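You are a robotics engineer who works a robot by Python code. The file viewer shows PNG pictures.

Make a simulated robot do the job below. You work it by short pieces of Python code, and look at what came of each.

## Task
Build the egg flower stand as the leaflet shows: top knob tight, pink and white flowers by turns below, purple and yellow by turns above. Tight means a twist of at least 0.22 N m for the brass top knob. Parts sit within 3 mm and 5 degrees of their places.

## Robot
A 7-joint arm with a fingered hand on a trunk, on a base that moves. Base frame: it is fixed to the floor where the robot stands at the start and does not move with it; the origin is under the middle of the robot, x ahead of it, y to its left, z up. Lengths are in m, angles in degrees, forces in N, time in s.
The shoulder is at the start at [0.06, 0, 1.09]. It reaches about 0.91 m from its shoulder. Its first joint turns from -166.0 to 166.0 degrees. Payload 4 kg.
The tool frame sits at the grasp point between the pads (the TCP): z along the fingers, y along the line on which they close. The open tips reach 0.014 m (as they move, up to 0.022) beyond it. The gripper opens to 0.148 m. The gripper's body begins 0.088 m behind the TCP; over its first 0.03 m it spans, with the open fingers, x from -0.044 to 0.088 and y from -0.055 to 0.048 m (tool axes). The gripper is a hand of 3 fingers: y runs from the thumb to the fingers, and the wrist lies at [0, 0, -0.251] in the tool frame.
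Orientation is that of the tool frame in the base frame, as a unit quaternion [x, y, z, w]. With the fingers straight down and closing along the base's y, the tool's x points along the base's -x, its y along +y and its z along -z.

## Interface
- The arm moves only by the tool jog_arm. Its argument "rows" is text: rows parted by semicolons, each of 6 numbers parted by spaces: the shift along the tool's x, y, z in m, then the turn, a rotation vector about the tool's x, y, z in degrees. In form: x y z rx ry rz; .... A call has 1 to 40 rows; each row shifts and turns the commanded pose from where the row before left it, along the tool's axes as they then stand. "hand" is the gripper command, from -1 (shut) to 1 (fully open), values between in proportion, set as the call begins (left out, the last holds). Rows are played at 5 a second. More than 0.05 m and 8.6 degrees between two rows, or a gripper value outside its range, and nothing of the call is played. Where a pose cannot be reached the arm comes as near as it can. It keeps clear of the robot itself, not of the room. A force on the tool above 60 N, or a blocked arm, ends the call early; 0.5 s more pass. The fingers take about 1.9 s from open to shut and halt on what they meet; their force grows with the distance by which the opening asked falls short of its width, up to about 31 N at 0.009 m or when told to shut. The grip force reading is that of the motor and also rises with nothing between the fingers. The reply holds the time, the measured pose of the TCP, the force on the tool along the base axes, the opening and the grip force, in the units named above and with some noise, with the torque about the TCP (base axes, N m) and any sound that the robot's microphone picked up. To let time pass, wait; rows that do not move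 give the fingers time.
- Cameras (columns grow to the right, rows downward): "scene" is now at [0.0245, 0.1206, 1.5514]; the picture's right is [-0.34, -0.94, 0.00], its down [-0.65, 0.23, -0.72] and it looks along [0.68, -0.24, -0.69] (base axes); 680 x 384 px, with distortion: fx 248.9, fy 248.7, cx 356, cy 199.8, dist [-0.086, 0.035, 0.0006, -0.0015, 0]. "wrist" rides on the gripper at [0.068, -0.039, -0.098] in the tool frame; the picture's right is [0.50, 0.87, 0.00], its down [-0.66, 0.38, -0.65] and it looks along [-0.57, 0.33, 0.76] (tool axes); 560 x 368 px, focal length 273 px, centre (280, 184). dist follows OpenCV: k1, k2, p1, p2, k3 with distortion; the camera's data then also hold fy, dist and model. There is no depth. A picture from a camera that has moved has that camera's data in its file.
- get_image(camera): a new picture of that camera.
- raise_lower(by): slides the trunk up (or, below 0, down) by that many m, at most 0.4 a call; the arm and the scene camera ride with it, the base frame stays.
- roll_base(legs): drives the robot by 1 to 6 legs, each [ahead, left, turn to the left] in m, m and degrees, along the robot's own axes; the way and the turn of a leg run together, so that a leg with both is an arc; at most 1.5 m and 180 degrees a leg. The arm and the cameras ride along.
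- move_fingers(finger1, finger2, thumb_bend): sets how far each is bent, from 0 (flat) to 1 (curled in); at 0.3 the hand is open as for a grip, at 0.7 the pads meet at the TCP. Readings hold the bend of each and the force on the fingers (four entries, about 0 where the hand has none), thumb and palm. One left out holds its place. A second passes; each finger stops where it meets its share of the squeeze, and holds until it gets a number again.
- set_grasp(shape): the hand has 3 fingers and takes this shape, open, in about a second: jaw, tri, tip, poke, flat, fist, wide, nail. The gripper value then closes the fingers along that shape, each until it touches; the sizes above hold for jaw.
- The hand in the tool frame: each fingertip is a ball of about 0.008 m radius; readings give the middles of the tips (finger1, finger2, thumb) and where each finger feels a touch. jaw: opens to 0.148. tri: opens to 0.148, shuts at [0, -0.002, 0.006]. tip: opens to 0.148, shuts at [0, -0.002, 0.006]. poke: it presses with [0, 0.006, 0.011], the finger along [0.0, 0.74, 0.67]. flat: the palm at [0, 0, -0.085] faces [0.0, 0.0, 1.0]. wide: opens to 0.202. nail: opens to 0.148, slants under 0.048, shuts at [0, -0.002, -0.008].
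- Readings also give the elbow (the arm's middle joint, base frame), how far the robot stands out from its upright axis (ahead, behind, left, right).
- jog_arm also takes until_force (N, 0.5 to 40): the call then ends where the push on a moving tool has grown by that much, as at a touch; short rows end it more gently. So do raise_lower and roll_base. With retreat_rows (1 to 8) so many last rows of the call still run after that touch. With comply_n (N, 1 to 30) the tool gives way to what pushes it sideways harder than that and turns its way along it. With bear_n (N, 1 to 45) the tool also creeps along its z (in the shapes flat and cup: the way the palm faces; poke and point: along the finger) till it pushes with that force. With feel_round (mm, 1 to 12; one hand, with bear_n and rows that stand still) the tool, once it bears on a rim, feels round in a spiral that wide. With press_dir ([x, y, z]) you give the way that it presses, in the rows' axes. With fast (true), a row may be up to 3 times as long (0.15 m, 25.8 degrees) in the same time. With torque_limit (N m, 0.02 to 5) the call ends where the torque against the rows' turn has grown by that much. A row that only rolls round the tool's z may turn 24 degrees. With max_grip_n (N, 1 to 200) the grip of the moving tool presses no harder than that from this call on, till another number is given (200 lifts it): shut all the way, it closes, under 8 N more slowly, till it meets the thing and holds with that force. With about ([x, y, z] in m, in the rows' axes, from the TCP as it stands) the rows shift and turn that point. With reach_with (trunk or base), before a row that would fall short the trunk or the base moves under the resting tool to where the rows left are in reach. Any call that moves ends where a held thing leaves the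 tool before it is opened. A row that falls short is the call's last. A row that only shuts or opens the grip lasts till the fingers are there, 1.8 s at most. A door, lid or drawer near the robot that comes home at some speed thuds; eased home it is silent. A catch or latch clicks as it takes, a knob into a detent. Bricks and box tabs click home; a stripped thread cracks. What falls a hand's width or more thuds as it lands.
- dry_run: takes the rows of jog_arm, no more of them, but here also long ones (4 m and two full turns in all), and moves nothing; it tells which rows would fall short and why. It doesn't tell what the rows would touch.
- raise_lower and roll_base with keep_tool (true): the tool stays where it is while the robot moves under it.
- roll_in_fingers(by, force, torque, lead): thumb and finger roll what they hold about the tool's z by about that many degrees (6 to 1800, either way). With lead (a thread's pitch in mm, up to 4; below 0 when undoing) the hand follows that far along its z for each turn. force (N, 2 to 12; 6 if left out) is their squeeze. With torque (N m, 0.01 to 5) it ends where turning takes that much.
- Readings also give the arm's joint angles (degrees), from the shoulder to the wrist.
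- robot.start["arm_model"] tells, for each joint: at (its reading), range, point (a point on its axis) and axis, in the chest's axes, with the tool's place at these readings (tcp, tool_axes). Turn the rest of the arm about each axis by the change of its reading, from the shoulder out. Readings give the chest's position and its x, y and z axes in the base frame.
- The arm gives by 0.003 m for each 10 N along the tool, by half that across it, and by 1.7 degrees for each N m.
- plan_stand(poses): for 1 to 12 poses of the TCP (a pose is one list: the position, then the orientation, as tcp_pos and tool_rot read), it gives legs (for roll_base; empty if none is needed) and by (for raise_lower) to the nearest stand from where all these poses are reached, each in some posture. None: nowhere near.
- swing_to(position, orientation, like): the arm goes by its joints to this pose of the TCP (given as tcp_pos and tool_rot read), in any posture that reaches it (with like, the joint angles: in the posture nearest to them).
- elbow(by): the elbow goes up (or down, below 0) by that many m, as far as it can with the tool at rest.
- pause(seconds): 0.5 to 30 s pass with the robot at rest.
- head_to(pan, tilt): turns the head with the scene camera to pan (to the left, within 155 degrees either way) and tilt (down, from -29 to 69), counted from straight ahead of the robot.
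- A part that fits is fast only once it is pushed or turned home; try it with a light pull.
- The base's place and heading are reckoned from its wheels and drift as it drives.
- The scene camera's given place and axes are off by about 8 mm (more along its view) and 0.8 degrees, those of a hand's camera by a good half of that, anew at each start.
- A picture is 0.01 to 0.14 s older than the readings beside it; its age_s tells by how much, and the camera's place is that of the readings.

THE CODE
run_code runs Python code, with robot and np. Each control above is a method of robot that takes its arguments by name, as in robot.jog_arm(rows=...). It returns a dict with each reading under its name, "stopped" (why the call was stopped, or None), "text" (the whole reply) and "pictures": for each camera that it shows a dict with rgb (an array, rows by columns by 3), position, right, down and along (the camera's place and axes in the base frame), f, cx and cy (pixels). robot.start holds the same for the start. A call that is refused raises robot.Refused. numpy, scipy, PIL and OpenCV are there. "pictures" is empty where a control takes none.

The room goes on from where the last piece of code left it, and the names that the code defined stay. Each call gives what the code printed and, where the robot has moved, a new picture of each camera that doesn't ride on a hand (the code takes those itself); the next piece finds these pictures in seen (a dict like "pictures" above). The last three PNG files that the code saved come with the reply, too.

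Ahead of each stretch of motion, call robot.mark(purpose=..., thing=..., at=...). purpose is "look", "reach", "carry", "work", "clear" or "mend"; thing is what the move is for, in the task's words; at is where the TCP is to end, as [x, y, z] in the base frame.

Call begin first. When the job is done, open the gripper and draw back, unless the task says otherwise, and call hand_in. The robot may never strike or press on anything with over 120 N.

Request:
begin()

```text
The code runs in /workdir/runs/start0.
time: 0.0
tcp_pos: [0.1004, -0.3081, 1.0364]
tool_rot: [0.0, 1.0, 0.0, 0.0]
ft_force: [0.2, 0.0, -0.4]
wrist_torque: [0.01, 0.01, 0.02]
opening: 0.1479
finger_force: 0.0
shape: jaw
bend: [0.3, 0.3, 0.3]
finger forces: [0.1, 0.0, 0.0, 0.0, 0.1, 0.0]
fingertips: [[0.0713, 0.0408, 0.0062], [-0.0709, 0.0414, 0.0063], [0.0, -0.0815, 0.0061]]
joint angles: [-3.3, -18.4, -74.9, 125.5, -20.4, 61.0, -150.6]
elbow: [-0.0356, -0.0398, 1.4101]
trunk travel left (down, up): [-0.525, 0.065]
robot x, y, heading: [-0.0005, 0.001, -0.0]
stands out: [0.261, 0.285, 0.315, 0.399]
chest position: [-0.0002, 0.0001, 1.0902]
chest axes: [[1.0, 0.0, 0.0001], [0.0, 1.0, 0.0], [-0.0001, 0.0, 1.0]]
head pan, tilt: [-19.7, 43.8]
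at 0 s; pictures: scene
```

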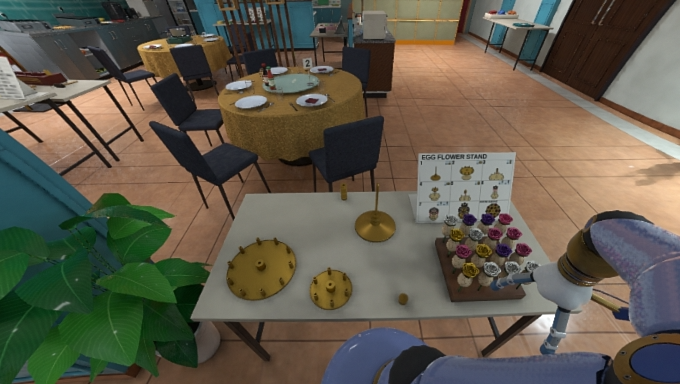

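```python
import numpy as np, cv2
from PIL import Image
print(robot.start.keys())
print(robot.start['text'])
print(robot.start['arm_model'])
r=robot.get_image(camera='scene')
p=r['pictures']['scene']
print({k:v for k,v in p.items() if k!='rgb'})
im=Image.fromarray(p['rgb'])
im.crop((400,140,540,310)).resize((980,1190),Image.BICUBIC).save('a.png')
im.crop((190,170,430,330)).resize((1440,960),Image.BICUBIC).save('b.png')
r=robot.get_image(camera='wrist')
p=r['pictures']['wrist']
print({k:v for k,v in p.items() if k!='rgb'})
Image.fromarray(p['rgb']).save('c.png')
```

```text
dict_keys(['stopped', 'text', 'time', 'tcp_pos', 'tool_rot', 'ft_force', 'wrist_torque', 'opening', 'finger_force', 'shape', 'bend', 'finger forces', 'fingertips', 'joint angles', 'elbow', 'trunk travel left (down, up)', 'robot x, y, heading', 'stands out', 'chest position', 'chest axes', 'head pan, tilt', 'pictures', 'arm_model'])
time: 0.0
tcp_pos: [0.1004, -0.3081, 1.0364]
tool_rot: [0.0, 1.0, 0.0, 0.0]
ft_force: [0.2, 0.0, -0.4]
wrist_torque: [0.01, 0.01, 0.02]
opening: 0.1479
finger_force: 0.0
shape: jaw
bend: [0.3, 0.3, 0.3]
finger forces: [0.1, 0.0, 0.0, 0.0, 0.1, 0.0]
fingertips: [[0.0713, 0.0408, 0.0062], [-0.0709, 0.0414, 0.0063], [0.0, -0.0815, 0.0061]]
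joint angles: [-3.3, -18.4, -74.9, 125.5, -20.4, 61.0, -150.6]
elbow: [-0.0356, -0.0398, 1.4101]
trunk travel left (down, up): [-0.525, 0.065]
robot x, y, heading: [-0.0005, 0.001, -0.0]
stands out: [0.261, 0.285, 0.315, 0.399]
chest position: [-0.0002, 0.0001, 1.0902]
chest axes: [[1.0, 0.0, 0.0001], [0.0, 1.0, 0.0], [-0.0001, 0.0, 1.0]]
head pan, tilt: [-19.7, 43.8]
{'at': [-3.29, -18.41, -74.87, 125.53, -20.39, 61.04, -150.59], 'range': [[-164.0, 164.0], [-84.0, 118.0], [-147.0, 147.0], [2.0, 147.0], [-164.0, 164.0], [-115.0, 115.0], [-172.0, 172.0]], 'point': [[0.0601, 0.0, -0.1617], [0.0601, 0.0, 0.0002], [0.0282, -0.0018, 0.096], [-0.035, -0.0408, 0.3226], [0.0065, -0.1403, 0.3024], [0.101, -0.308, 0.1959], [0.101, -0.3079, 0.1259]], 'axis': [[-0.0001, 0.0, -1.0], [-0.0574, 0.9984, 0.0], [-0.3153, -0.0181, 0.9488], [0.8994, 0.3132, 0.3049], [0.4296, -0.7622, -0.4842], [0.8712, 0.491, 0.0], [0.0, 0.0001, -1.0]], 'slides': [False, False, False, False, False, False, False], 'tcp': [0.101, -0.3079, -0.0548], 'tool_axes': [[-1.0, 0.0002, 0.0], [0.0002, 1.0, 0.0001], [0.0, 0.0001, -1.0]]}
{'position': array([0.0245, 0.1206, 1.5514]), 'right': array([-0.337 , -0.9415,  0.    ]), 'down': array([-0.6522,  0.2334, -0.7212]), 'along': array([ 0.6791, -0.243 , -0.6927]), 'f': 248.9, 'cx': 356.0, 'cy': 199.8, 'fy': 248.7, 'dist': array([-0.086 ,  0.035 ,  0.0006, -0.0015,  0.    ]), 'model': 'radial', 'age_s': 0.049}
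{'position': array([ 0.033 , -0.3471,  1.133 ]), 'right': array([-4.992e-01,  8.664e-01,  8.000e-04]), 'down': array([0.6555, 0.377 , 0.6543]), 'along': array([ 0.5667,  0.3272, -0.7563]), 'f': 273.2, 'cx': 280.0, 'cy': 184.0, 'age_s': 0.041}
at 0 s; pictures: a.png, b.png, c.png
```

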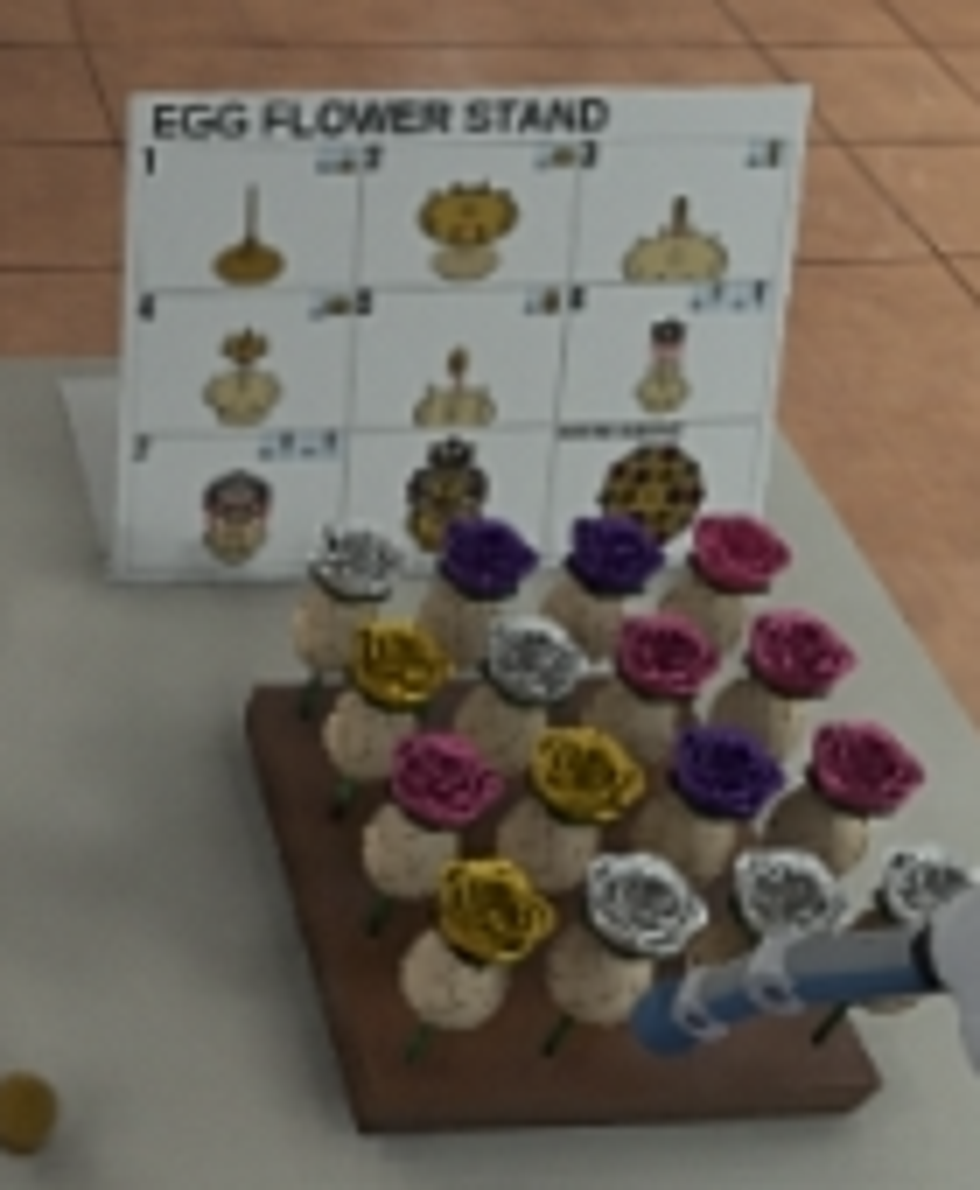

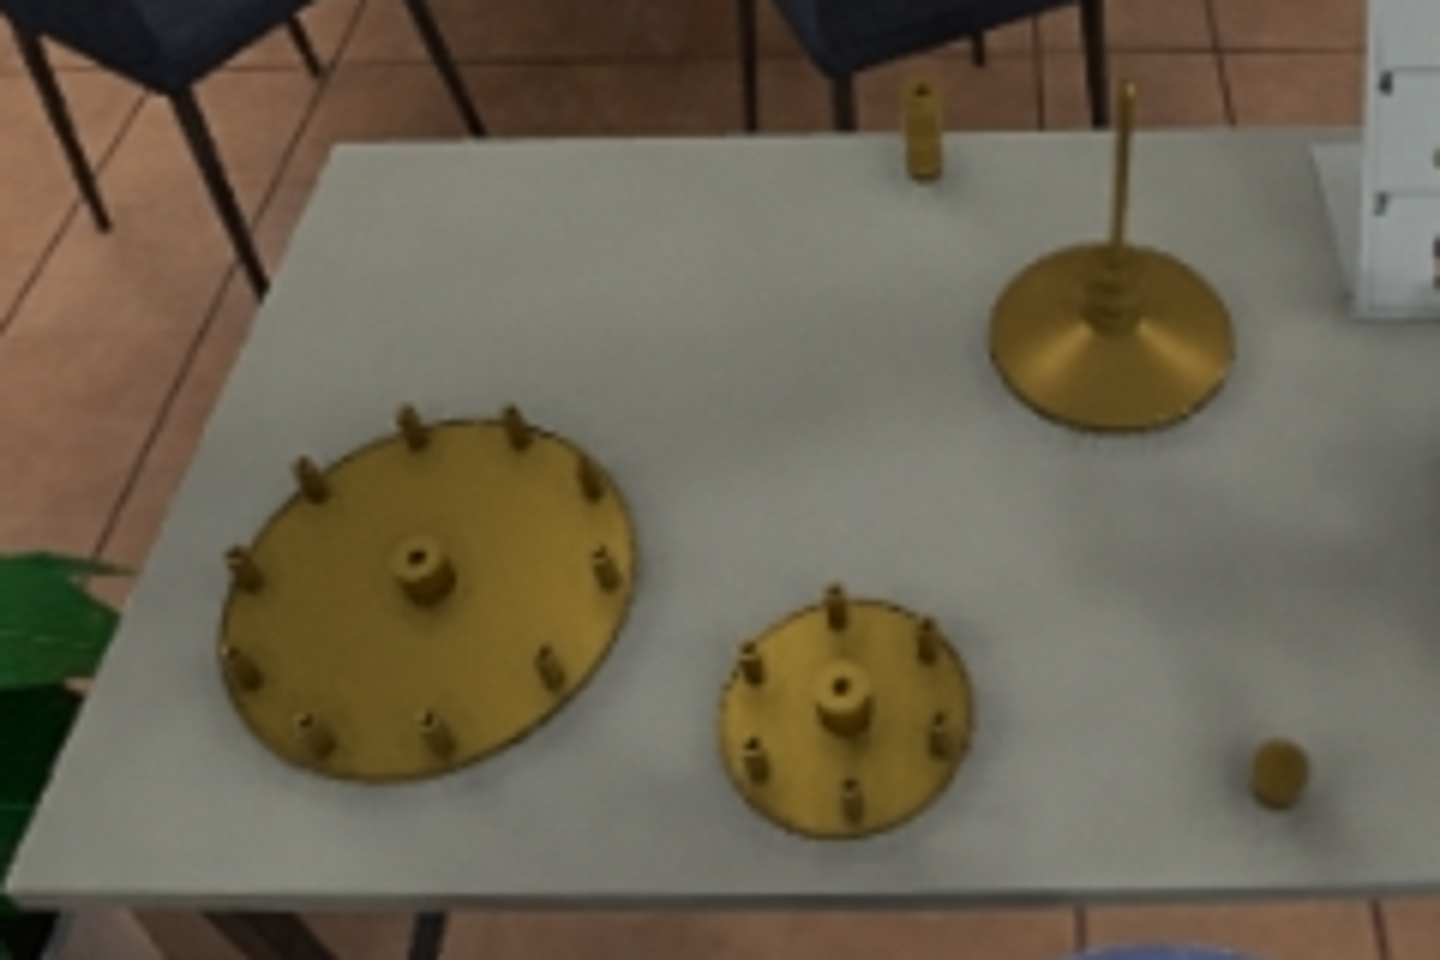

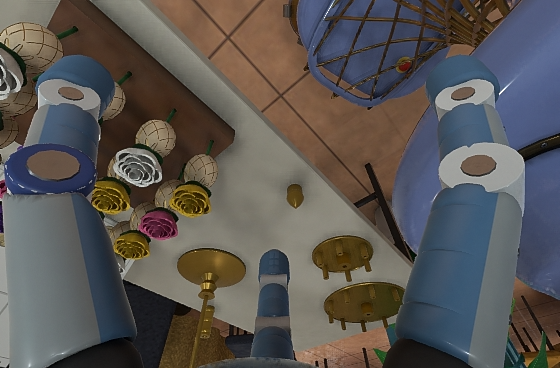

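```python
from scipy.spatial.transform import Rotation as Rot
from scipy.optimize import least_squares
import pickle, os
np.set_printoptions(precision=4,suppress=True,linewidth=160)
def grab(cam,n=1):
    acc=None
    for i in range(n):
        r=robot.get_image(camera=cam); p=dict(r['pictures'][cam])
        acc=p['rgb'].astype(np.float32) if acc is None else acc+p['rgb']
    p['img']=acc/n; p['rgb']=np.clip(acc/n+.5,0,255).astype(np.uint8)
    p['reading']={k:v for k,v in r.items() if k not in('pictures','text')}
    return p
def Kd(p):
    K=np.array([[p['f'],0,p['cx']],[0,p.get('fy',p['f']),p['cy']],[0,0,1.]])
    d=np.array(p.get('dist',np.zeros(5)),float)
    return K,d
def Rc(p):
    R=np.array([p['right'],p['down'],p['along']],float)
    U,S,Vt=np.linalg.svd(R); return U@Vt
def ray(p,uv):
    K,d=Kd(p)
    n=cv2.undistortPointsIter(np.array(uv,float).reshape(-1,1,2),K,d,None,None,(cv2.TERM_CRITERIA_COUNT,50,0)).reshape(-1,2)
    v=np.c_[n,np.ones(len(n))]@Rc(p)
    v/=np.linalg.norm(v,axis=1)[:,None]
    return v if np.ndim(uv)>1 else v[0]
def proj(p,X):
    K,d=Kd(p); X=np.array(X,float)
    c=(X.reshape(-1,3)-p['position'])@Rc(p).T
    uv=cv2.projectPoints(c,np.zeros(3),np.zeros(3),K,d)[0].reshape(-1,2)
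    return uv if X.ndim>1 else uv[0]
def onz(p,uv,z):
    v=ray(p,uv); t=(z-p['position'][2])/v[...,2]
    return p['position']+v*(t[...,None] if v.ndim>1 else t)
def tri(obs):
    A=np.zeros((3,3));b=np.zeros(3)
    for p,uv in obs:
        v=ray(p,uv);M=np.eye(3)-np.outer(v,v);A+=M;b+=M@p['position']
    X=np.linalg.solve(A,b)
    return X,[np.round(proj(p,X)-uv,1) for p,uv in obs]
def crop(p,box,s,name,marks=None,gamma=1.0,grid=True):
    x0,y0,x1,y1=[int(v) for v in box]
    img=p['img'] if 'img' in p else p['rgb'].astype(np.float32)
    M=np.array([[s,0,-(x0-0.5)*s-0.5],[0,s,-(y0-0.5)*s-0.5]],float)
    o=cv2.warpAffine(img.astype(np.float32),M,(int((x1-x0)*s),int((y1-y0)*s)),flags=cv2.INTER_CUBIC)
    o=(255*(np.clip(o,0,255)/255)**gamma).astype(np.uint8).copy()
    if grid:
        st=10 if s>=5 else 20
        for x in range((x0//st+1)*st,x1,st):
            X=int(M[0,0]*x+M[0,2]); cv2.line(o,(X,0),(X,8),(255,255,0),1); cv2.putText(o,str(x),(X-12,20),0,0.38,(255,255,0),1)
        for y in range((y0//st+1)*st,y1,st):
            Y=int(M[1,1]*y+M[1,2]); cv2.line(o,(0,Y),(8,Y),(255,255,0),1); cv2.putText(o,str(y),(10,Y+4),0,0.38,(255,255,0),1)
    if marks is not None:
        for u,v in np.reshape(marks,(-1,2)):
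            cv2.circle(o,(int(round(M[0,0]*u+M[0,2])),int(round(M[1,1]*v+M[1,2]))),1,(255,0,0),-1)
    if name: Image.fromarray(o).save(name)
    return o
S0=grab('scene',12); W0=grab('wrist',8)
print(S0['reading']['time'],W0['reading'])
crop(S0,(410,145,525,230),12,'a.png',gamma=.8)
crop(S0,(330,170,420,320),8,'b.png',gamma=.8)
crop(W0,(160,170,420,368),5,'c.png',gamma=.8)
```

```text
Traceback (most recent call last):
  File "code2", line 59, in <module>
    print(S0['reading']['time'],W0['reading'])
          ~~~~~~~~~~~~~^^^^^^^^
KeyError: 'time'
at 0 s; pictures: none, as the robot has not moved
```

```python
print(W0['reading'])
crop(S0,(410,145,525,230),12,'a.png',gamma=.8)
crop(S0,(330,170,420,320),8,'b.png',gamma=.8)
crop(W0,(160,170,420,368),5,'c.png',gamma=.8)
```

```text
{'stopped': None, 'taken': ''}
at 0 s; pictures: a.png, b.png, c.png
```

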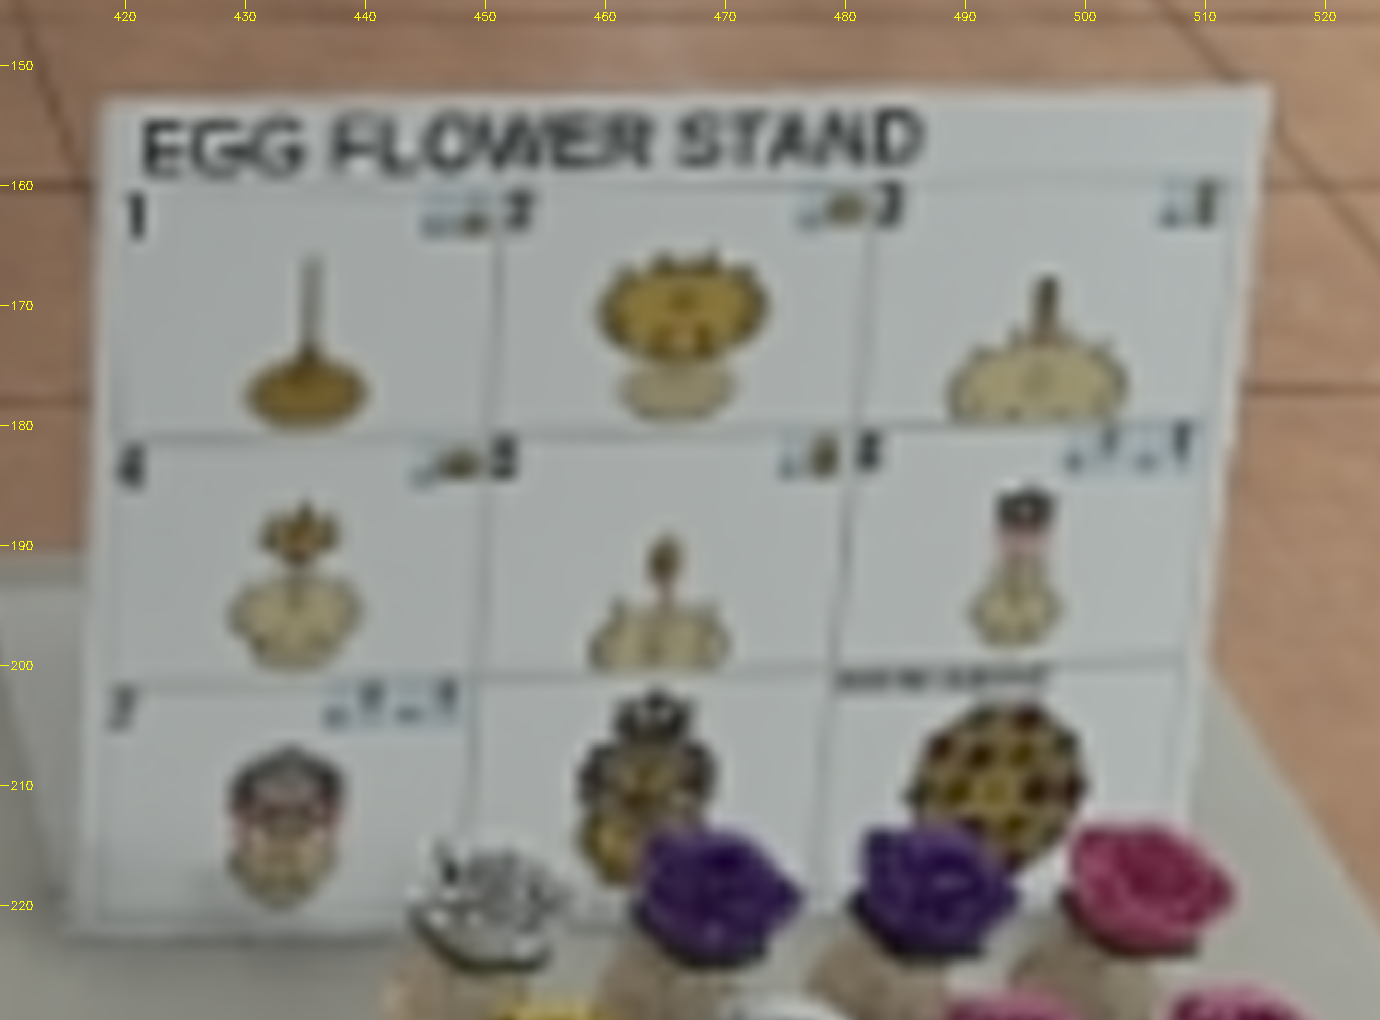

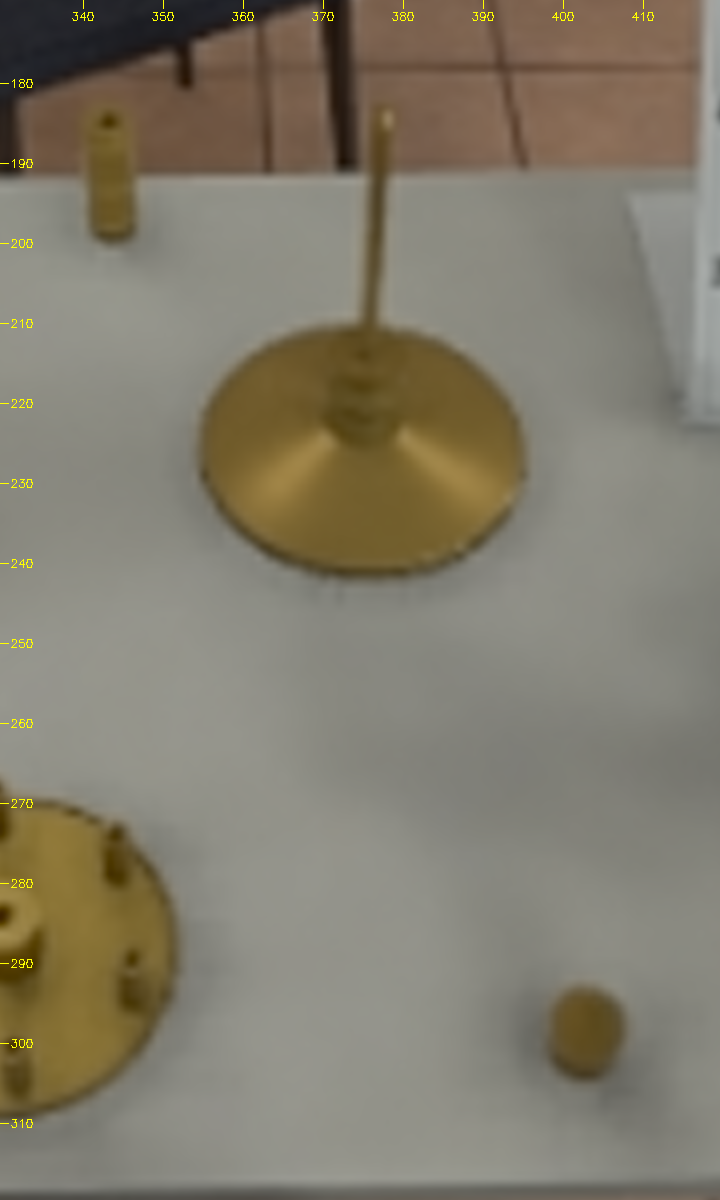

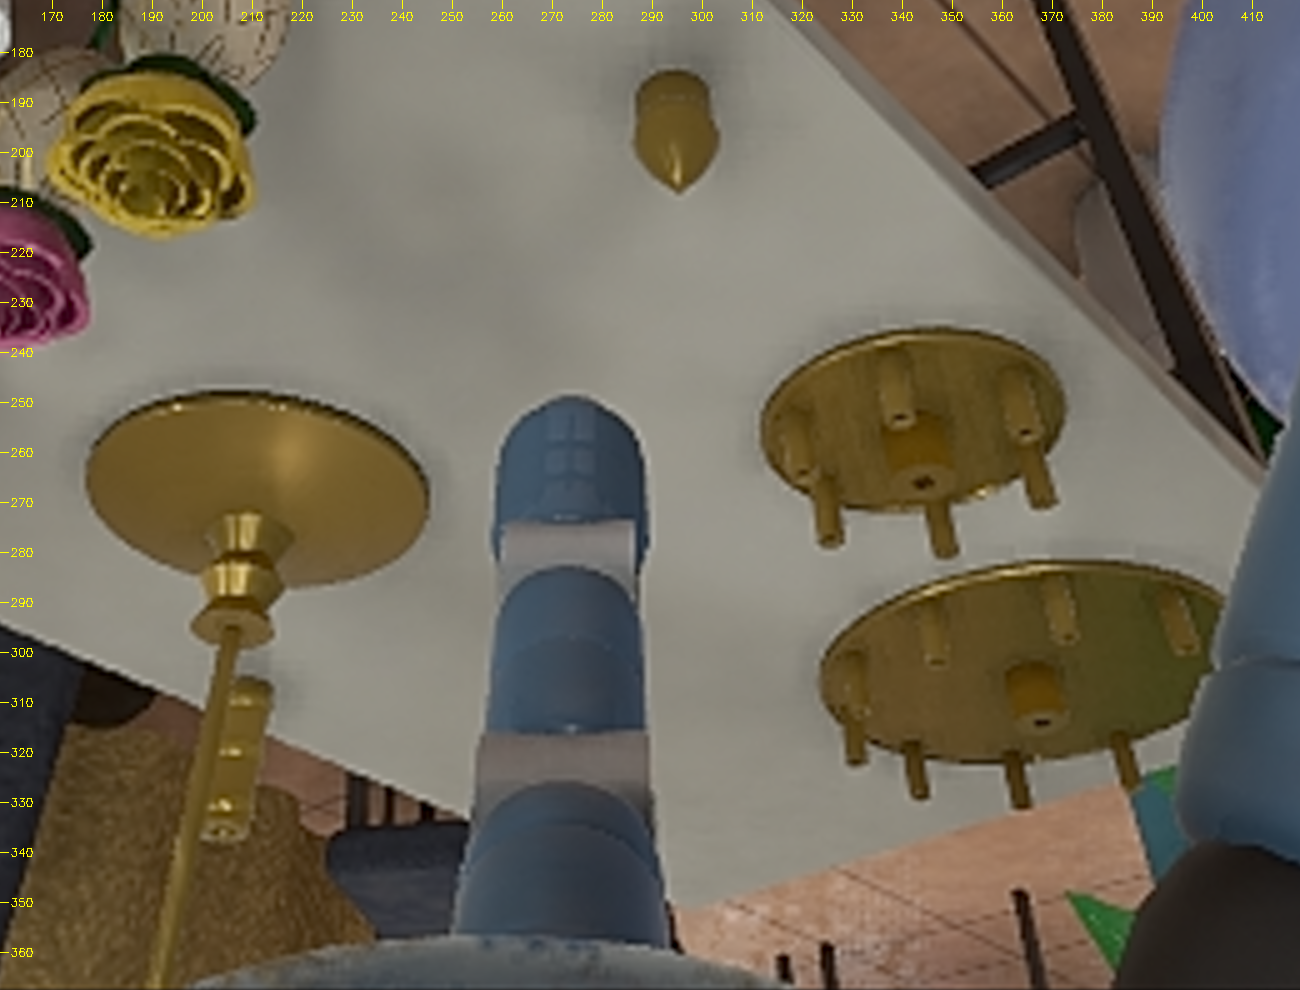

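```python
for n,a,b in [('big hub',(259.0,262.3),(368,314)),('small hub',(329.6,283.9),(344.3,266.1)),('sleeve top',(343.2,184.7),(204.5,336)),('knob tip',(403.3,295),(295.3,208)),('foot collar',(375.5,214),(206,295.5)),('board corner top',(451.3,299.5),(234,130)),('yellow rose',(470.2,269.3),(190,205))]:
    print(n,tri([(S0,a),(W0,b)]))
crop(S0,(215,225,365,320),9,'a.png',gamma=.8)
crop(S0,(425,205,555,315),9,'b.png',gamma=.8)
crop(W0,(0,0,260,290),4,'c.png',gamma=.8)
```

```text
big hub (array([0.6046, 0.2864, 0.7731]), [array([ 0.4, -1.7]), array([ 1.5, -1.4])])
small hub (array([0.439 , 0.0658, 0.774 ]), [array([ 0.3, -2. ]), array([ 2.1, -1.9])])
sleeve top (array([ 0.8499, -0.1161,  0.829 ]), [array([ 0.5, -1. ]), array([ 1.6, -1.4])])
knob tip (array([ 0.3147, -0.1456,  0.791 ]), [array([ 0.2, -2.8]), array([ 3.7, -3.2])])
foot collar (array([ 0.6446, -0.1874,  0.819 ]), [array([ 0.6, -1.3]), array([ 2.2, -1.7])])
board corner top (array([ 0.2533, -0.2999,  0.7518]), [array([-0. , -1.2]), array([ 1.8, -1.6])])
yellow rose (array([ 0.2652, -0.3225,  0.9164]), [array([ 0.6, -2. ]), array([ 4.7, -3.2])])
at 0 s; pictures: a.png, b.png, c.png
```

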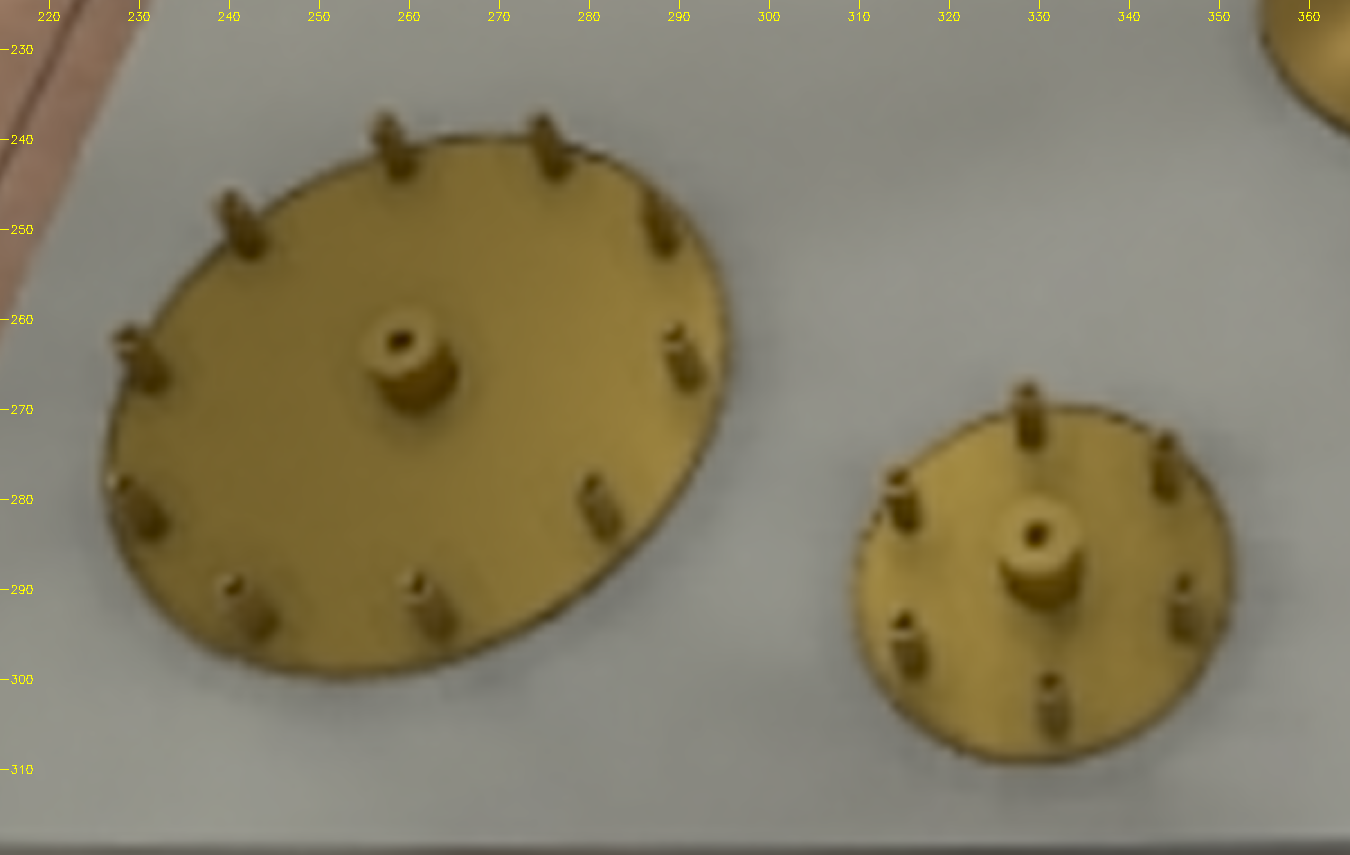

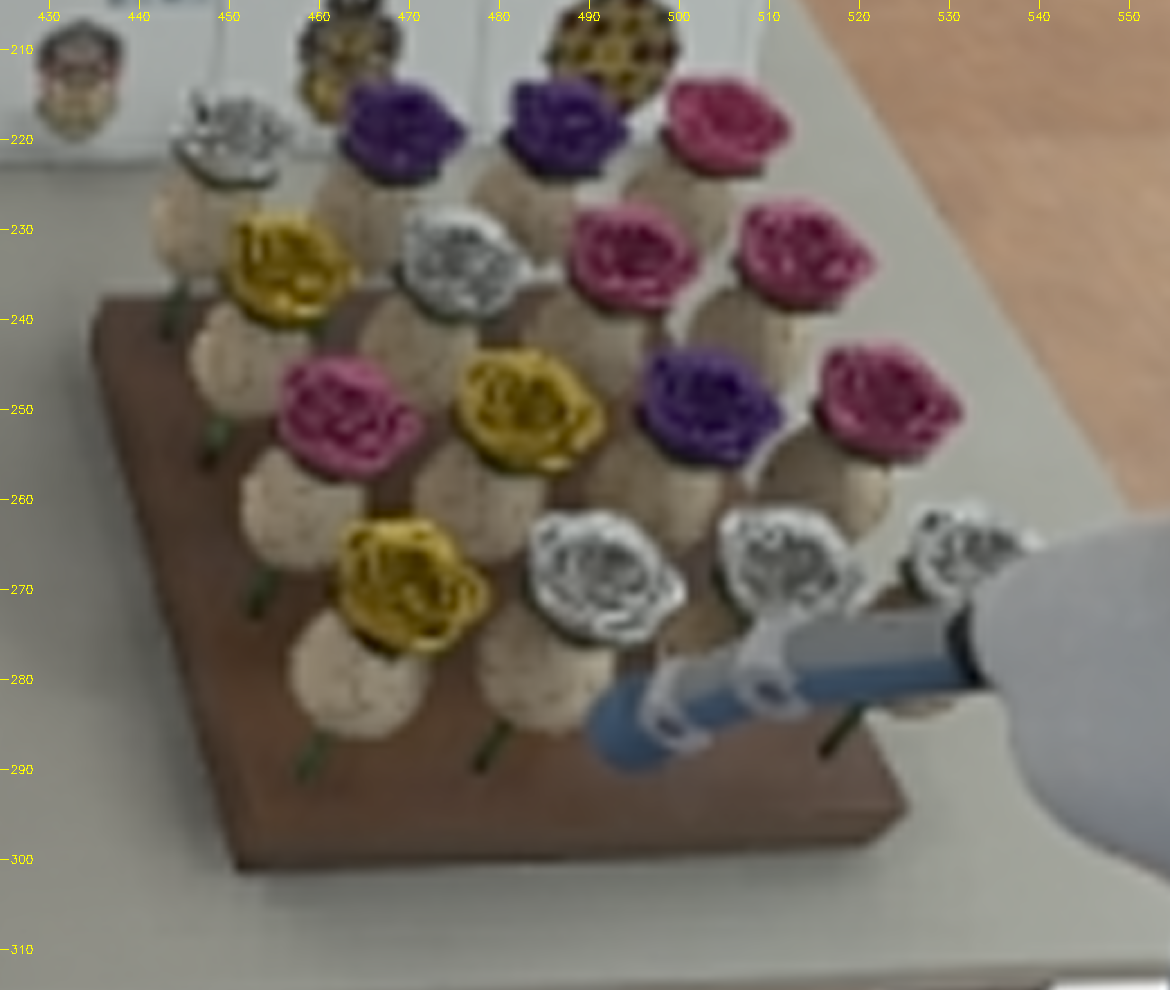

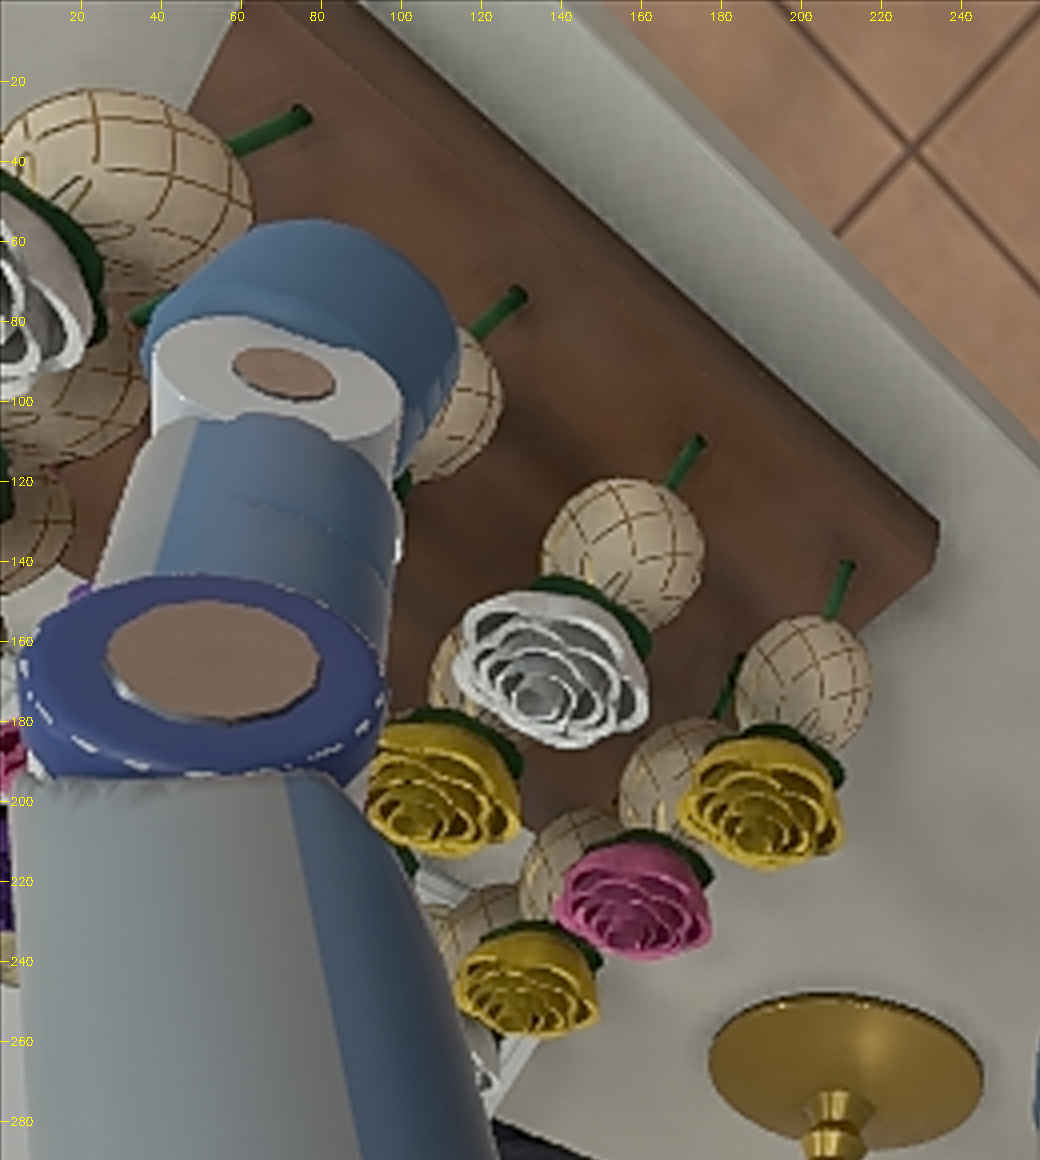

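```python
zt=0.742
for n,uv in [('near left',(191,317.5)),('far left',(245.5,194)),('near mid',(400,317.5)),('near r',(540,312)),('far mid',(400,191)),('right',(550,251)),('right2',(511,201))]:
    print(n,onz(S0,uv,zt))
for z in (0.96,0.97,0.98,0.99,1.0): print(z,onz(S0,(377.6,184),z))
print('foot',onz(S0,[(354.6,226),(395.3,226),(375.5,241.5),(375.5,210.3)],zt+.004))
B=onz(S0,[(257.3,238.3),(274.8,238.4),(287,246.5),(289.6,261.5),(280.3,278.5),(260.7,289.3),(240.3,289.5),(228.3,278.5),(228.8,261.8),(240,246.8)],0.775)
c=B.mean(0);print(c,np.linalg.norm(B-c,axis=1),np.degrees(np.arctan2(*(B-c)[:,1::-1].T)))
B=onz(S0,[(328.6,268),(344.1,273.7),(346.1,289.3),(331.2,300.3),(315.1,293.5),(314.2,277.6)],0.775)
c=B.mean(0);print(c,np.linalg.norm(B-c,axis=1),np.degrees(np.arctan2(*(B-c)[:,1::-1].T)))
print('big rim',onz(S0,[(226.2,276),(295.6,263),(252,300),(269,239.5)],zt+.004))
print('small rim',onz(S0,[(309.2,290),(351.8,288),(329,309.4),(332,269.5)],zt+.004))
print('roses',onz(S0,[(450.5,219.5),(469,218.5),(487.5,218),(505.5,217.5),(457,233.5),(463,250),(470.2,269.3),(491.5,268),(512,267),(532,266)],0.916))
crop(S0,(140,180,680,384),2.6,'a.png',gamma=.7)
crop(W0,(0,0,560,368),2.5,'b.png',gamma=.7)
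```

```text
near left [0.4801 0.5236 0.742 ]
far left [1.0385 0.3307 0.742 ]
near mid [ 0.2602 -0.1131  0.742 ]
near r [ 0.1087 -0.5566  0.742 ]
far mid [ 0.804 -0.387  0.742]
right [ 0.2755 -0.7985  0.742 ]
right2 [ 0.5583 -0.8653  0.742 ]
0.96 [ 0.6565 -0.19    0.96  ]
0.97 [ 0.6459 -0.1847  0.97  ]
0.98 [ 0.6352 -0.1795  0.98  ]
0.99 [ 0.6245 -0.1742  0.99  ]
1.0 [ 0.6138 -0.169   1.    ]
foot [[ 0.6659 -0.1027  0.746 ]
 [ 0.6076 -0.2644  0.746 ]
 [ 0.5617 -0.1543  0.746 ]
 [ 0.7206 -0.2213  0.746 ]]
[0.5987 0.2882 0.775 ] [0.112  0.1116 0.1128 0.112  0.1129 0.1111 0.1129 0.1125 0.1117 0.1124] [  -1.0788  -37.4344  -72.3752 -108.2872 -144.8597  178.5275  142.7473  107.6932   71.2553   35.0485]
[0.4332 0.0673 0.775 ] [0.0594 0.0591 0.0589 0.0595 0.0584 0.0592] [ -11.1385  -71.5923 -130.6748  168.4181  108.6815   49.4379]
big rim [[0.5976 0.4131 0.746 ]
 [0.5699 0.164  0.746 ]
 [0.4751 0.3288 0.746 ]
 [0.7142 0.2472 0.746 ]]
small rim [[ 0.4481  0.1389  0.746 ]
 [ 0.4066 -0.001   0.746 ]
 [ 0.3609  0.0928  0.746 ]
 [ 0.4988  0.0434  0.746 ]]
roses [[ 0.4452 -0.3763  0.916 ]
 [ 0.4265 -0.441   0.916 ]
 [ 0.4055 -0.5055  0.916 ]
 [ 0.3846 -0.5694  0.916 ]
 [ 0.3857 -0.3604  0.916 ]
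 [ 0.3245 -0.3388  0.916 ]
 [ 0.2605 -0.317   0.916 ]
 [ 0.2411 -0.3799  0.916 ]
 [ 0.2213 -0.4409  0.916 ]
 [ 0.2018 -0.5015  0.916 ]]
at 0 s; pictures: a.png, b.png
```

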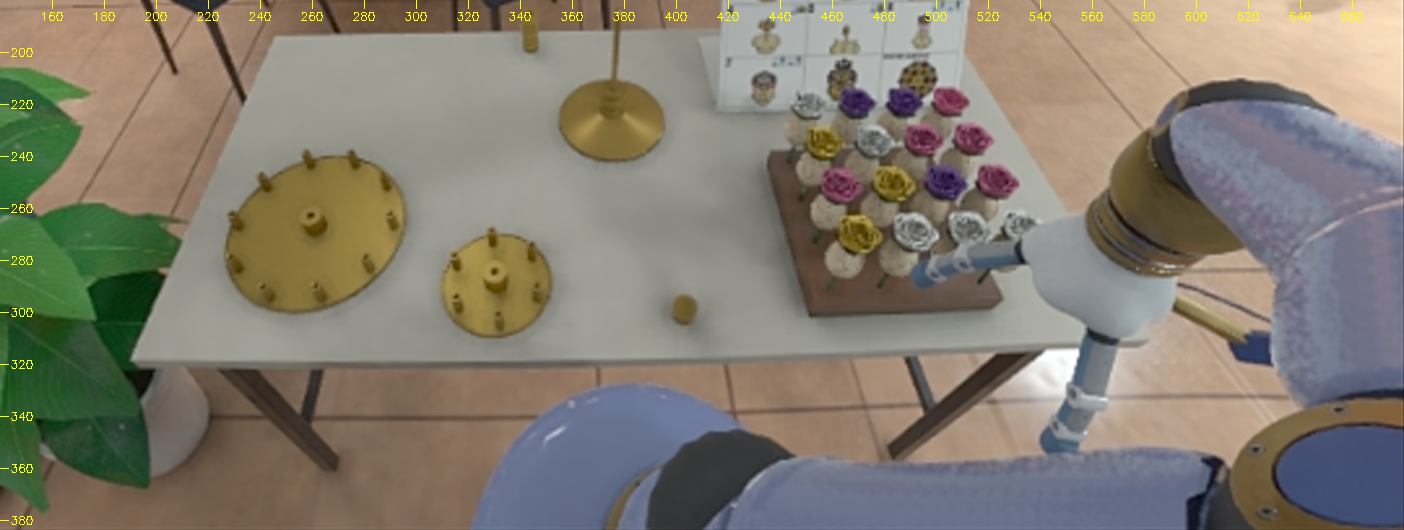

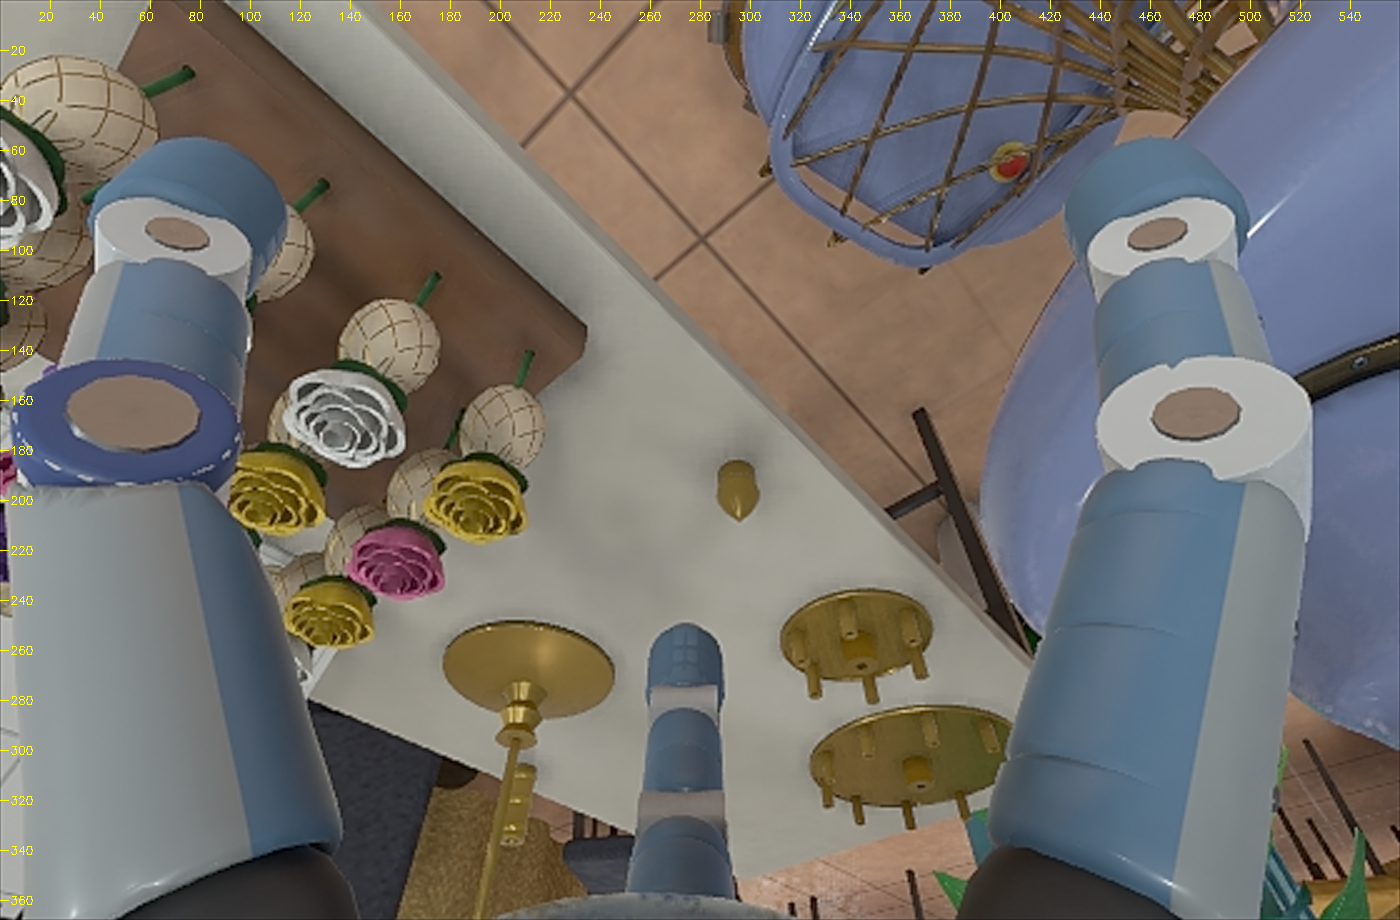

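```python
sil=[(S0,[(322,380),(328,360),(340,343),(360,331),(385,327.5),(405,331),(420,339)]),(W0,[(392.5,200),(395,175),(403,145),(415,120),(395,228),(402,250),(412,264),(480,45),(510,17),(520,283),(555,293)])]
def silres(q):
    cx,cy,cz,a,b,c=q; out=[]
    for p,uvs in sil:
        o=(p['position']-q[:3])/q[3:]; v=ray(p,np.array(uvs,float))/q[3:]; v/=np.linalg.norm(v,axis=1)[:,None]
        out+=list(np.linalg.norm(np.cross(v,o),axis=1)-1)
    return np.r_[out,cy*3,cx*.5]
s=least_squares(silres,[0,0,.8,.2,.2,.25]);print(s.x,s.fun)
AM=robot.start['arm_model']
A_at=np.array(AM['at']);A_pt=np.array(AM['point']);A_ax=np.array(AM['axis']);A_ax/=np.linalg.norm(A_ax,axis=1)[:,None]
A_rng=np.array(AM['range']);A_tcp=np.array(AM['tcp']);A_R=np.array(AM['tool_axes']).T
def fk(q,full=False):
    R=np.eye(3);t=np.zeros(3);pts=[]
    for i in range(7):
        pts.append(R@A_pt[i]+t)
        Ri=Rot.from_rotvec(A_ax[i]*np.radians(q[i]-A_at[i])).as_matrix()
        t=R@(A_pt[i]-Ri@A_pt[i])+t;R=R@Ri
    return (R@A_tcp+t,R@A_R,np.array(pts)) if full else (R@A_tcp+t,R@A_R)
for e in (2,10,20,30,45,90,147):
    q=np.array([0,0,0,e,0,0,0.]);P,R,pts=fk(q,True);print(e,np.linalg.norm(pts[5]-pts[1]),P)
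print(fk(np.zeros(7),True))
```

```text
[-0.0064  0.028   0.8666  0.2465  0.163   0.1383] [ 0.0218  0.0193 -0.0125 -0.0585 -0.0615 -0.0255 -0.0072 -0.0025 -0.0003  0.0145  0.0202  0.0137  0.0437  0.0605 -0.0176 -0.0216 -0.0368  0.0318  0.0839
 -0.0032]
2 0.6612358627647571 [0.0803 0.0001 0.9119]
10 0.663915294235198 [0.1605 0.0001 0.9086]
20 0.6627177739188355 [0.2588 0.0001 0.8888]
30 0.6564785564739525 [0.3522 0.0001 0.8522]
45 0.6377809682802996 [0.4769 0.0001 0.7685]
90 0.518450552119729 [0.6708 0.0002 0.3732]
147 0.2577902991629359 [ 0.4398  0.0001 -0.1249]
(array([0.0602, 0.0001, 0.911 ]), array([[-0.0001, -1.    ,  0.    ],
       [ 1.    , -0.0001,  0.    ],
       [-0.    ,  0.    ,  1.    ]]), array([[ 0.0601,  0.    , -0.1617],
       [ 0.0601,  0.    ,  0.0002],
       [ 0.06  ,  0.    ,  0.1012],
       [ 0.0966,  0.0001,  0.3368],
       [ 0.0602,  0.0001,  0.4403],
       [ 0.0601,  0.0001,  0.6603],
       [ 0.0602,  0.0001,  0.7303]]))
at 0 s; pictures: none, as the robot has not moved
```

```python
from scipy.interpolate import PchipInterpolator
from scipy.spatial.transform import RotationSpline, Slerp
ST={'r':robot.start}; LOG=[]
def upd(r,show=True):
    if 'tcp_pos' in r: ST['r']=r; LOG.append({k:v for k,v in r.items() if k!='pictures'})
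    if show: brief(r)
    return r
def brief(r):
    print('t',r.get('time'),'stop',r.get('stopped'),'P',r.get('tcp_pos'),'F',r.get('ft_force'),'T',r.get('wrist_torque'),'open',r.get('opening'),'grip',r.get('finger_force'),r.get('finger forces'),'q',r.get('joint angles'))
    for k in r:
        if 'sound' in k or 'heard' in k: print('  SOUND',r[k])
def pose(r=None):
    r=r or ST['r']; return np.array(r['tcp_pos'],float),Rot.from_quat(r['tool_rot']).as_matrix()
def Rz(a): return Rot.from_euler('z',a,degrees=True).as_matrix()
def RV(v): return Rot.from_rotvec(np.radians(v)).as_matrix()
R_dn=np.diag([-1.,1,-1])
def ori(camaz,tilt=0,lean=0):
    # camaz: azimuth in which the hand camera looks; the wrist leans by tilt toward azimuth lean
    a=np.radians(lean)
    return RV(np.array([-np.sin(a),np.cos(a),0])*tilt)@Rz(camaz-30)@R_dn
def rows_of(poses,start):
    P,R=start; out=[]
    for Pn,Rn in poses:
        out.append(np.r_[R.T@(Pn-P),np.degrees(Rot.from_matrix(R.T@Rn).as_rotvec())]);P,R=Pn,Rn
    return np.array(out)
def txt(rows): return '; '.join(' '.join('%.5f'%v for v in r) for r in rows)
def path(wps,start=None,v=0.04,w=7.5,ease=True):
    start=start or pose()
    Ps=[start[0]]+[np.array(p,float) for p,_ in wps]; Rs=[start[1]]
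    for _,R in wps: Rs.append(Rs[-1] if R is None else R)
    Ps=np.array(Ps);RR=Rot.from_matrix(np.array(Rs))
    seg=[max(np.linalg.norm(Ps[i+1]-Ps[i])/v,np.degrees((RR[i].inv()*RR[i+1]).magnitude())/w,1e-3) for i in range(len(Ps)-1)]
    s=np.r_[0,np.cumsum(seg)]
    fp=PchipInterpolator(s,Ps) if len(Ps)>2 else (lambda u:Ps[0]+np.outer(u/s[-1],Ps[1]-Ps[0]))
    fr=Slerp(s,RR)
    u=np.linspace(0,s[-1],400);PP=fp(u);QQ=fr(u)
    ds=np.maximum(np.linalg.norm(np.diff(PP,axis=0),axis=1)/v,np.degrees((QQ[:-1].inv()*QQ[1:]).magnitude())/w)
    L=np.r_[0,np.cumsum(ds+1e-9)]
    n=max(1,int(np.ceil(L[-1])))
    wt=np.ones(n)
    if ease and n>=2: wt=np.r_[.4,np.ones(n-1),.6,.25] if n>2 else np.array([.6,1,.6])
    uu=np.clip(np.interp(np.cumsum(wt)/wt.sum()*L[-1],L,u),0,s[-1])
    return list(zip(fp(uu),fr(uu).as_matrix())),start
def go(wps,v=0.04,w=7.5,ease=True,start=None,still=0,show=True,**kw):
    ps,st=path(wps,start,v,w,ease);rows=rows_of(ps,st)
    if still: rows=np.r_[rows,np.zeros((still,6))]
    assert len(rows)<=40,len(rows)
    ST['aim']=ps[-1]
    r=upd(robot.jog_arm(rows=txt(rows),**kw),show)
    P,R=pose()
    if show: print('   err mm',(P-ps[-1][0])*1000,'deg',np.degrees(Rot.from_matrix(R@ps[-1][1].T).as_rotvec()))
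    return r
def dry(wps,start=None,v=0.04,w=7.5):
    ps,st=path(wps,start,v,w,False);r=robot.dry_run(rows=txt(rows_of(ps,st)));print(len(ps),r['text']);return r
CAMP=np.array([0.068,-0.039,-0.098])
P,R=pose();print(R.T@(W0['position']-P),Rc(W0)@R)
print([robot.get_image(camera='wrist')['pictures']['wrist']['position'] for i in range(4)])
print('leaflet',onz(S0,[(415.5,222.5),(507.5,220.5)],0.745))
dry([((0.36,-0.37,1.06),ori(-35,15,150))])
dry([((0.36,-0.37,1.06),ori(-35,15,150)),((0.50,-0.10,1.04),ori(-45,15,170)),((0.6,0.287,0.9),ori(-50,22,190))])
```

```text
[ 0.0674 -0.039  -0.0966] [[ 0.4992  0.8665 -0.0008]
 [-0.6555  0.377  -0.6543]
 [-0.5666  0.3272  0.7562]]
[array([ 0.033 , -0.3471,  1.133 ]), array([ 0.033 , -0.3471,  1.133 ]), array([ 0.033 , -0.3471,  1.133 ]), array([ 0.033 , -0.3471,  1.133 ])]
leaflet [[ 0.5963 -0.3556  0.745 ]
 [ 0.4642 -0.7504  0.745 ]]
9 every row is in reach
fingertips at the last pose, as now bent (base frame): [[0.37, -0.29, 1.044], [0.426, -0.416, 1.074], [0.289, -0.406, 1.041]]
28 every row is in reach
fingertips at the last pose, as now bent (base frame): [[0.628, 0.364, 0.909], [0.653, 0.224, 0.909], [0.528, 0.274, 0.863]]
at 0 s; pictures: scene
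```

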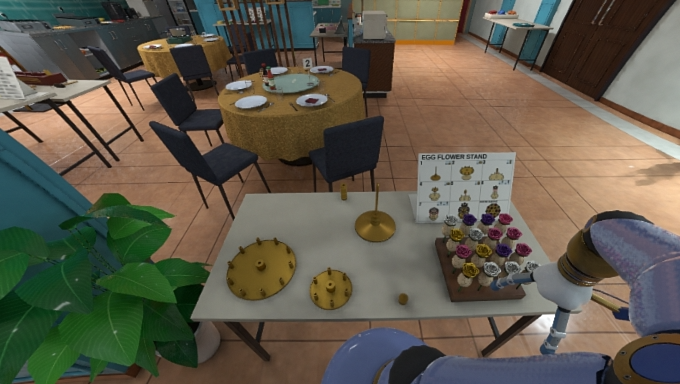

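```python
VIEWS={'W0':W0}; SC={'S0':S0}
def wv(name,n=4):
    p=grab('wrist',n);p['r']={k:v for k,v in ST['r'].items() if k not in('pictures','text')};VIEWS[name]=p;return p
def sv(name,n=4):
    p=grab('scene',n);p['r']={k:v for k,v in ST['r'].items() if k not in('pictures','text')};SC[name]=p;return p
robot.mark(purpose='look',thing='leaflet',at=[0.35,-0.41,1.07])
r=go([((0.35,-0.41,1.07),ori(-34,15,146))])
print(r['text'])
W1=wv('W1',8);S1=sv('S1',6)
print({k:v for k,v in W1.items() if k not in('rgb','img','r')})
crop(W1,(0,0,560,368),2.5,'a.png',gamma=.8)
im=crop(W1,(110,60,440,290),4.5,None,grid=False);Image.fromarray(im[::-1,::-1]).save('b.png')
```

```text
t 2.7 stop None P [0.3511, -0.4101, 1.0683] F [0.8, 0.2, -0.1] T [0.01, -0.01, 0.0] open 0.1479 grip 0.0 [0.1, 0.0, 0.0, 0.1, 0.0, 0.0] q [-79.6, -25.1, -123.8, 96.2, -20.2, 55.6, -66.0]
   err mm [ 1.1 -0.1 -1.7] deg [ 0.1711 -0.0473  0.0727]
time: 2.7
tcp_pos: [0.3511, -0.4101, 1.0683]
tool_rot: [0.525, 0.841, -0.003, 0.13]
ft_force: [0.8, 0.2, -0.1]
wrist_torque: [0.01, -0.01, 0.0]
opening: 0.1479
finger_force: 0.0
shape: jaw
bend: [0.3, 0.3, 0.3]
finger forces: [0.1, 0.0, 0.0, 0.1, 0.0, 0.0]
fingertips: [[0.0713, 0.0408, 0.0062], [-0.0709, 0.0414, 0.0063], [0.0, -0.0815, 0.0061]]
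joint angles: [-79.6, -25.1, -123.8, 96.2, -20.2, 55.6, -66.0]
elbow: [0.0627, -0.1629, 1.3872]
joints allow a turn about the tool's z of: [250.0, -140.0]
trunk travel left (down, up): [-0.525, 0.065]
robot x, y, heading: [-0.0005, 0.001, -0.0]
stands out: [0.431, 0.285, 0.315, 0.468]
chest position: [-0.0002, 0.0001, 1.0902]
chest axes: [[1.0, 0.0, 0.0001], [0.0, 1.0, 0.0], [-0.0001, 0.0, 1.0]]
head pan, tilt: [-19.7, 43.8]
{'position': array([ 0.2665, -0.3545,  1.1429]), 'right': array([0.559 , 0.8291, 0.003 ]), 'down': array([ 0.4653, -0.3167,  0.8265]), 'along': array([ 0.6862, -0.4607, -0.5629]), 'f': 273.2, 'cx': 280.0, 'cy': 184.0, 'age_s': 0.035, 'reading': {'stopped': None, 'taken': ''}}
at 3 s; pictures: scene, a.png, b.png
```

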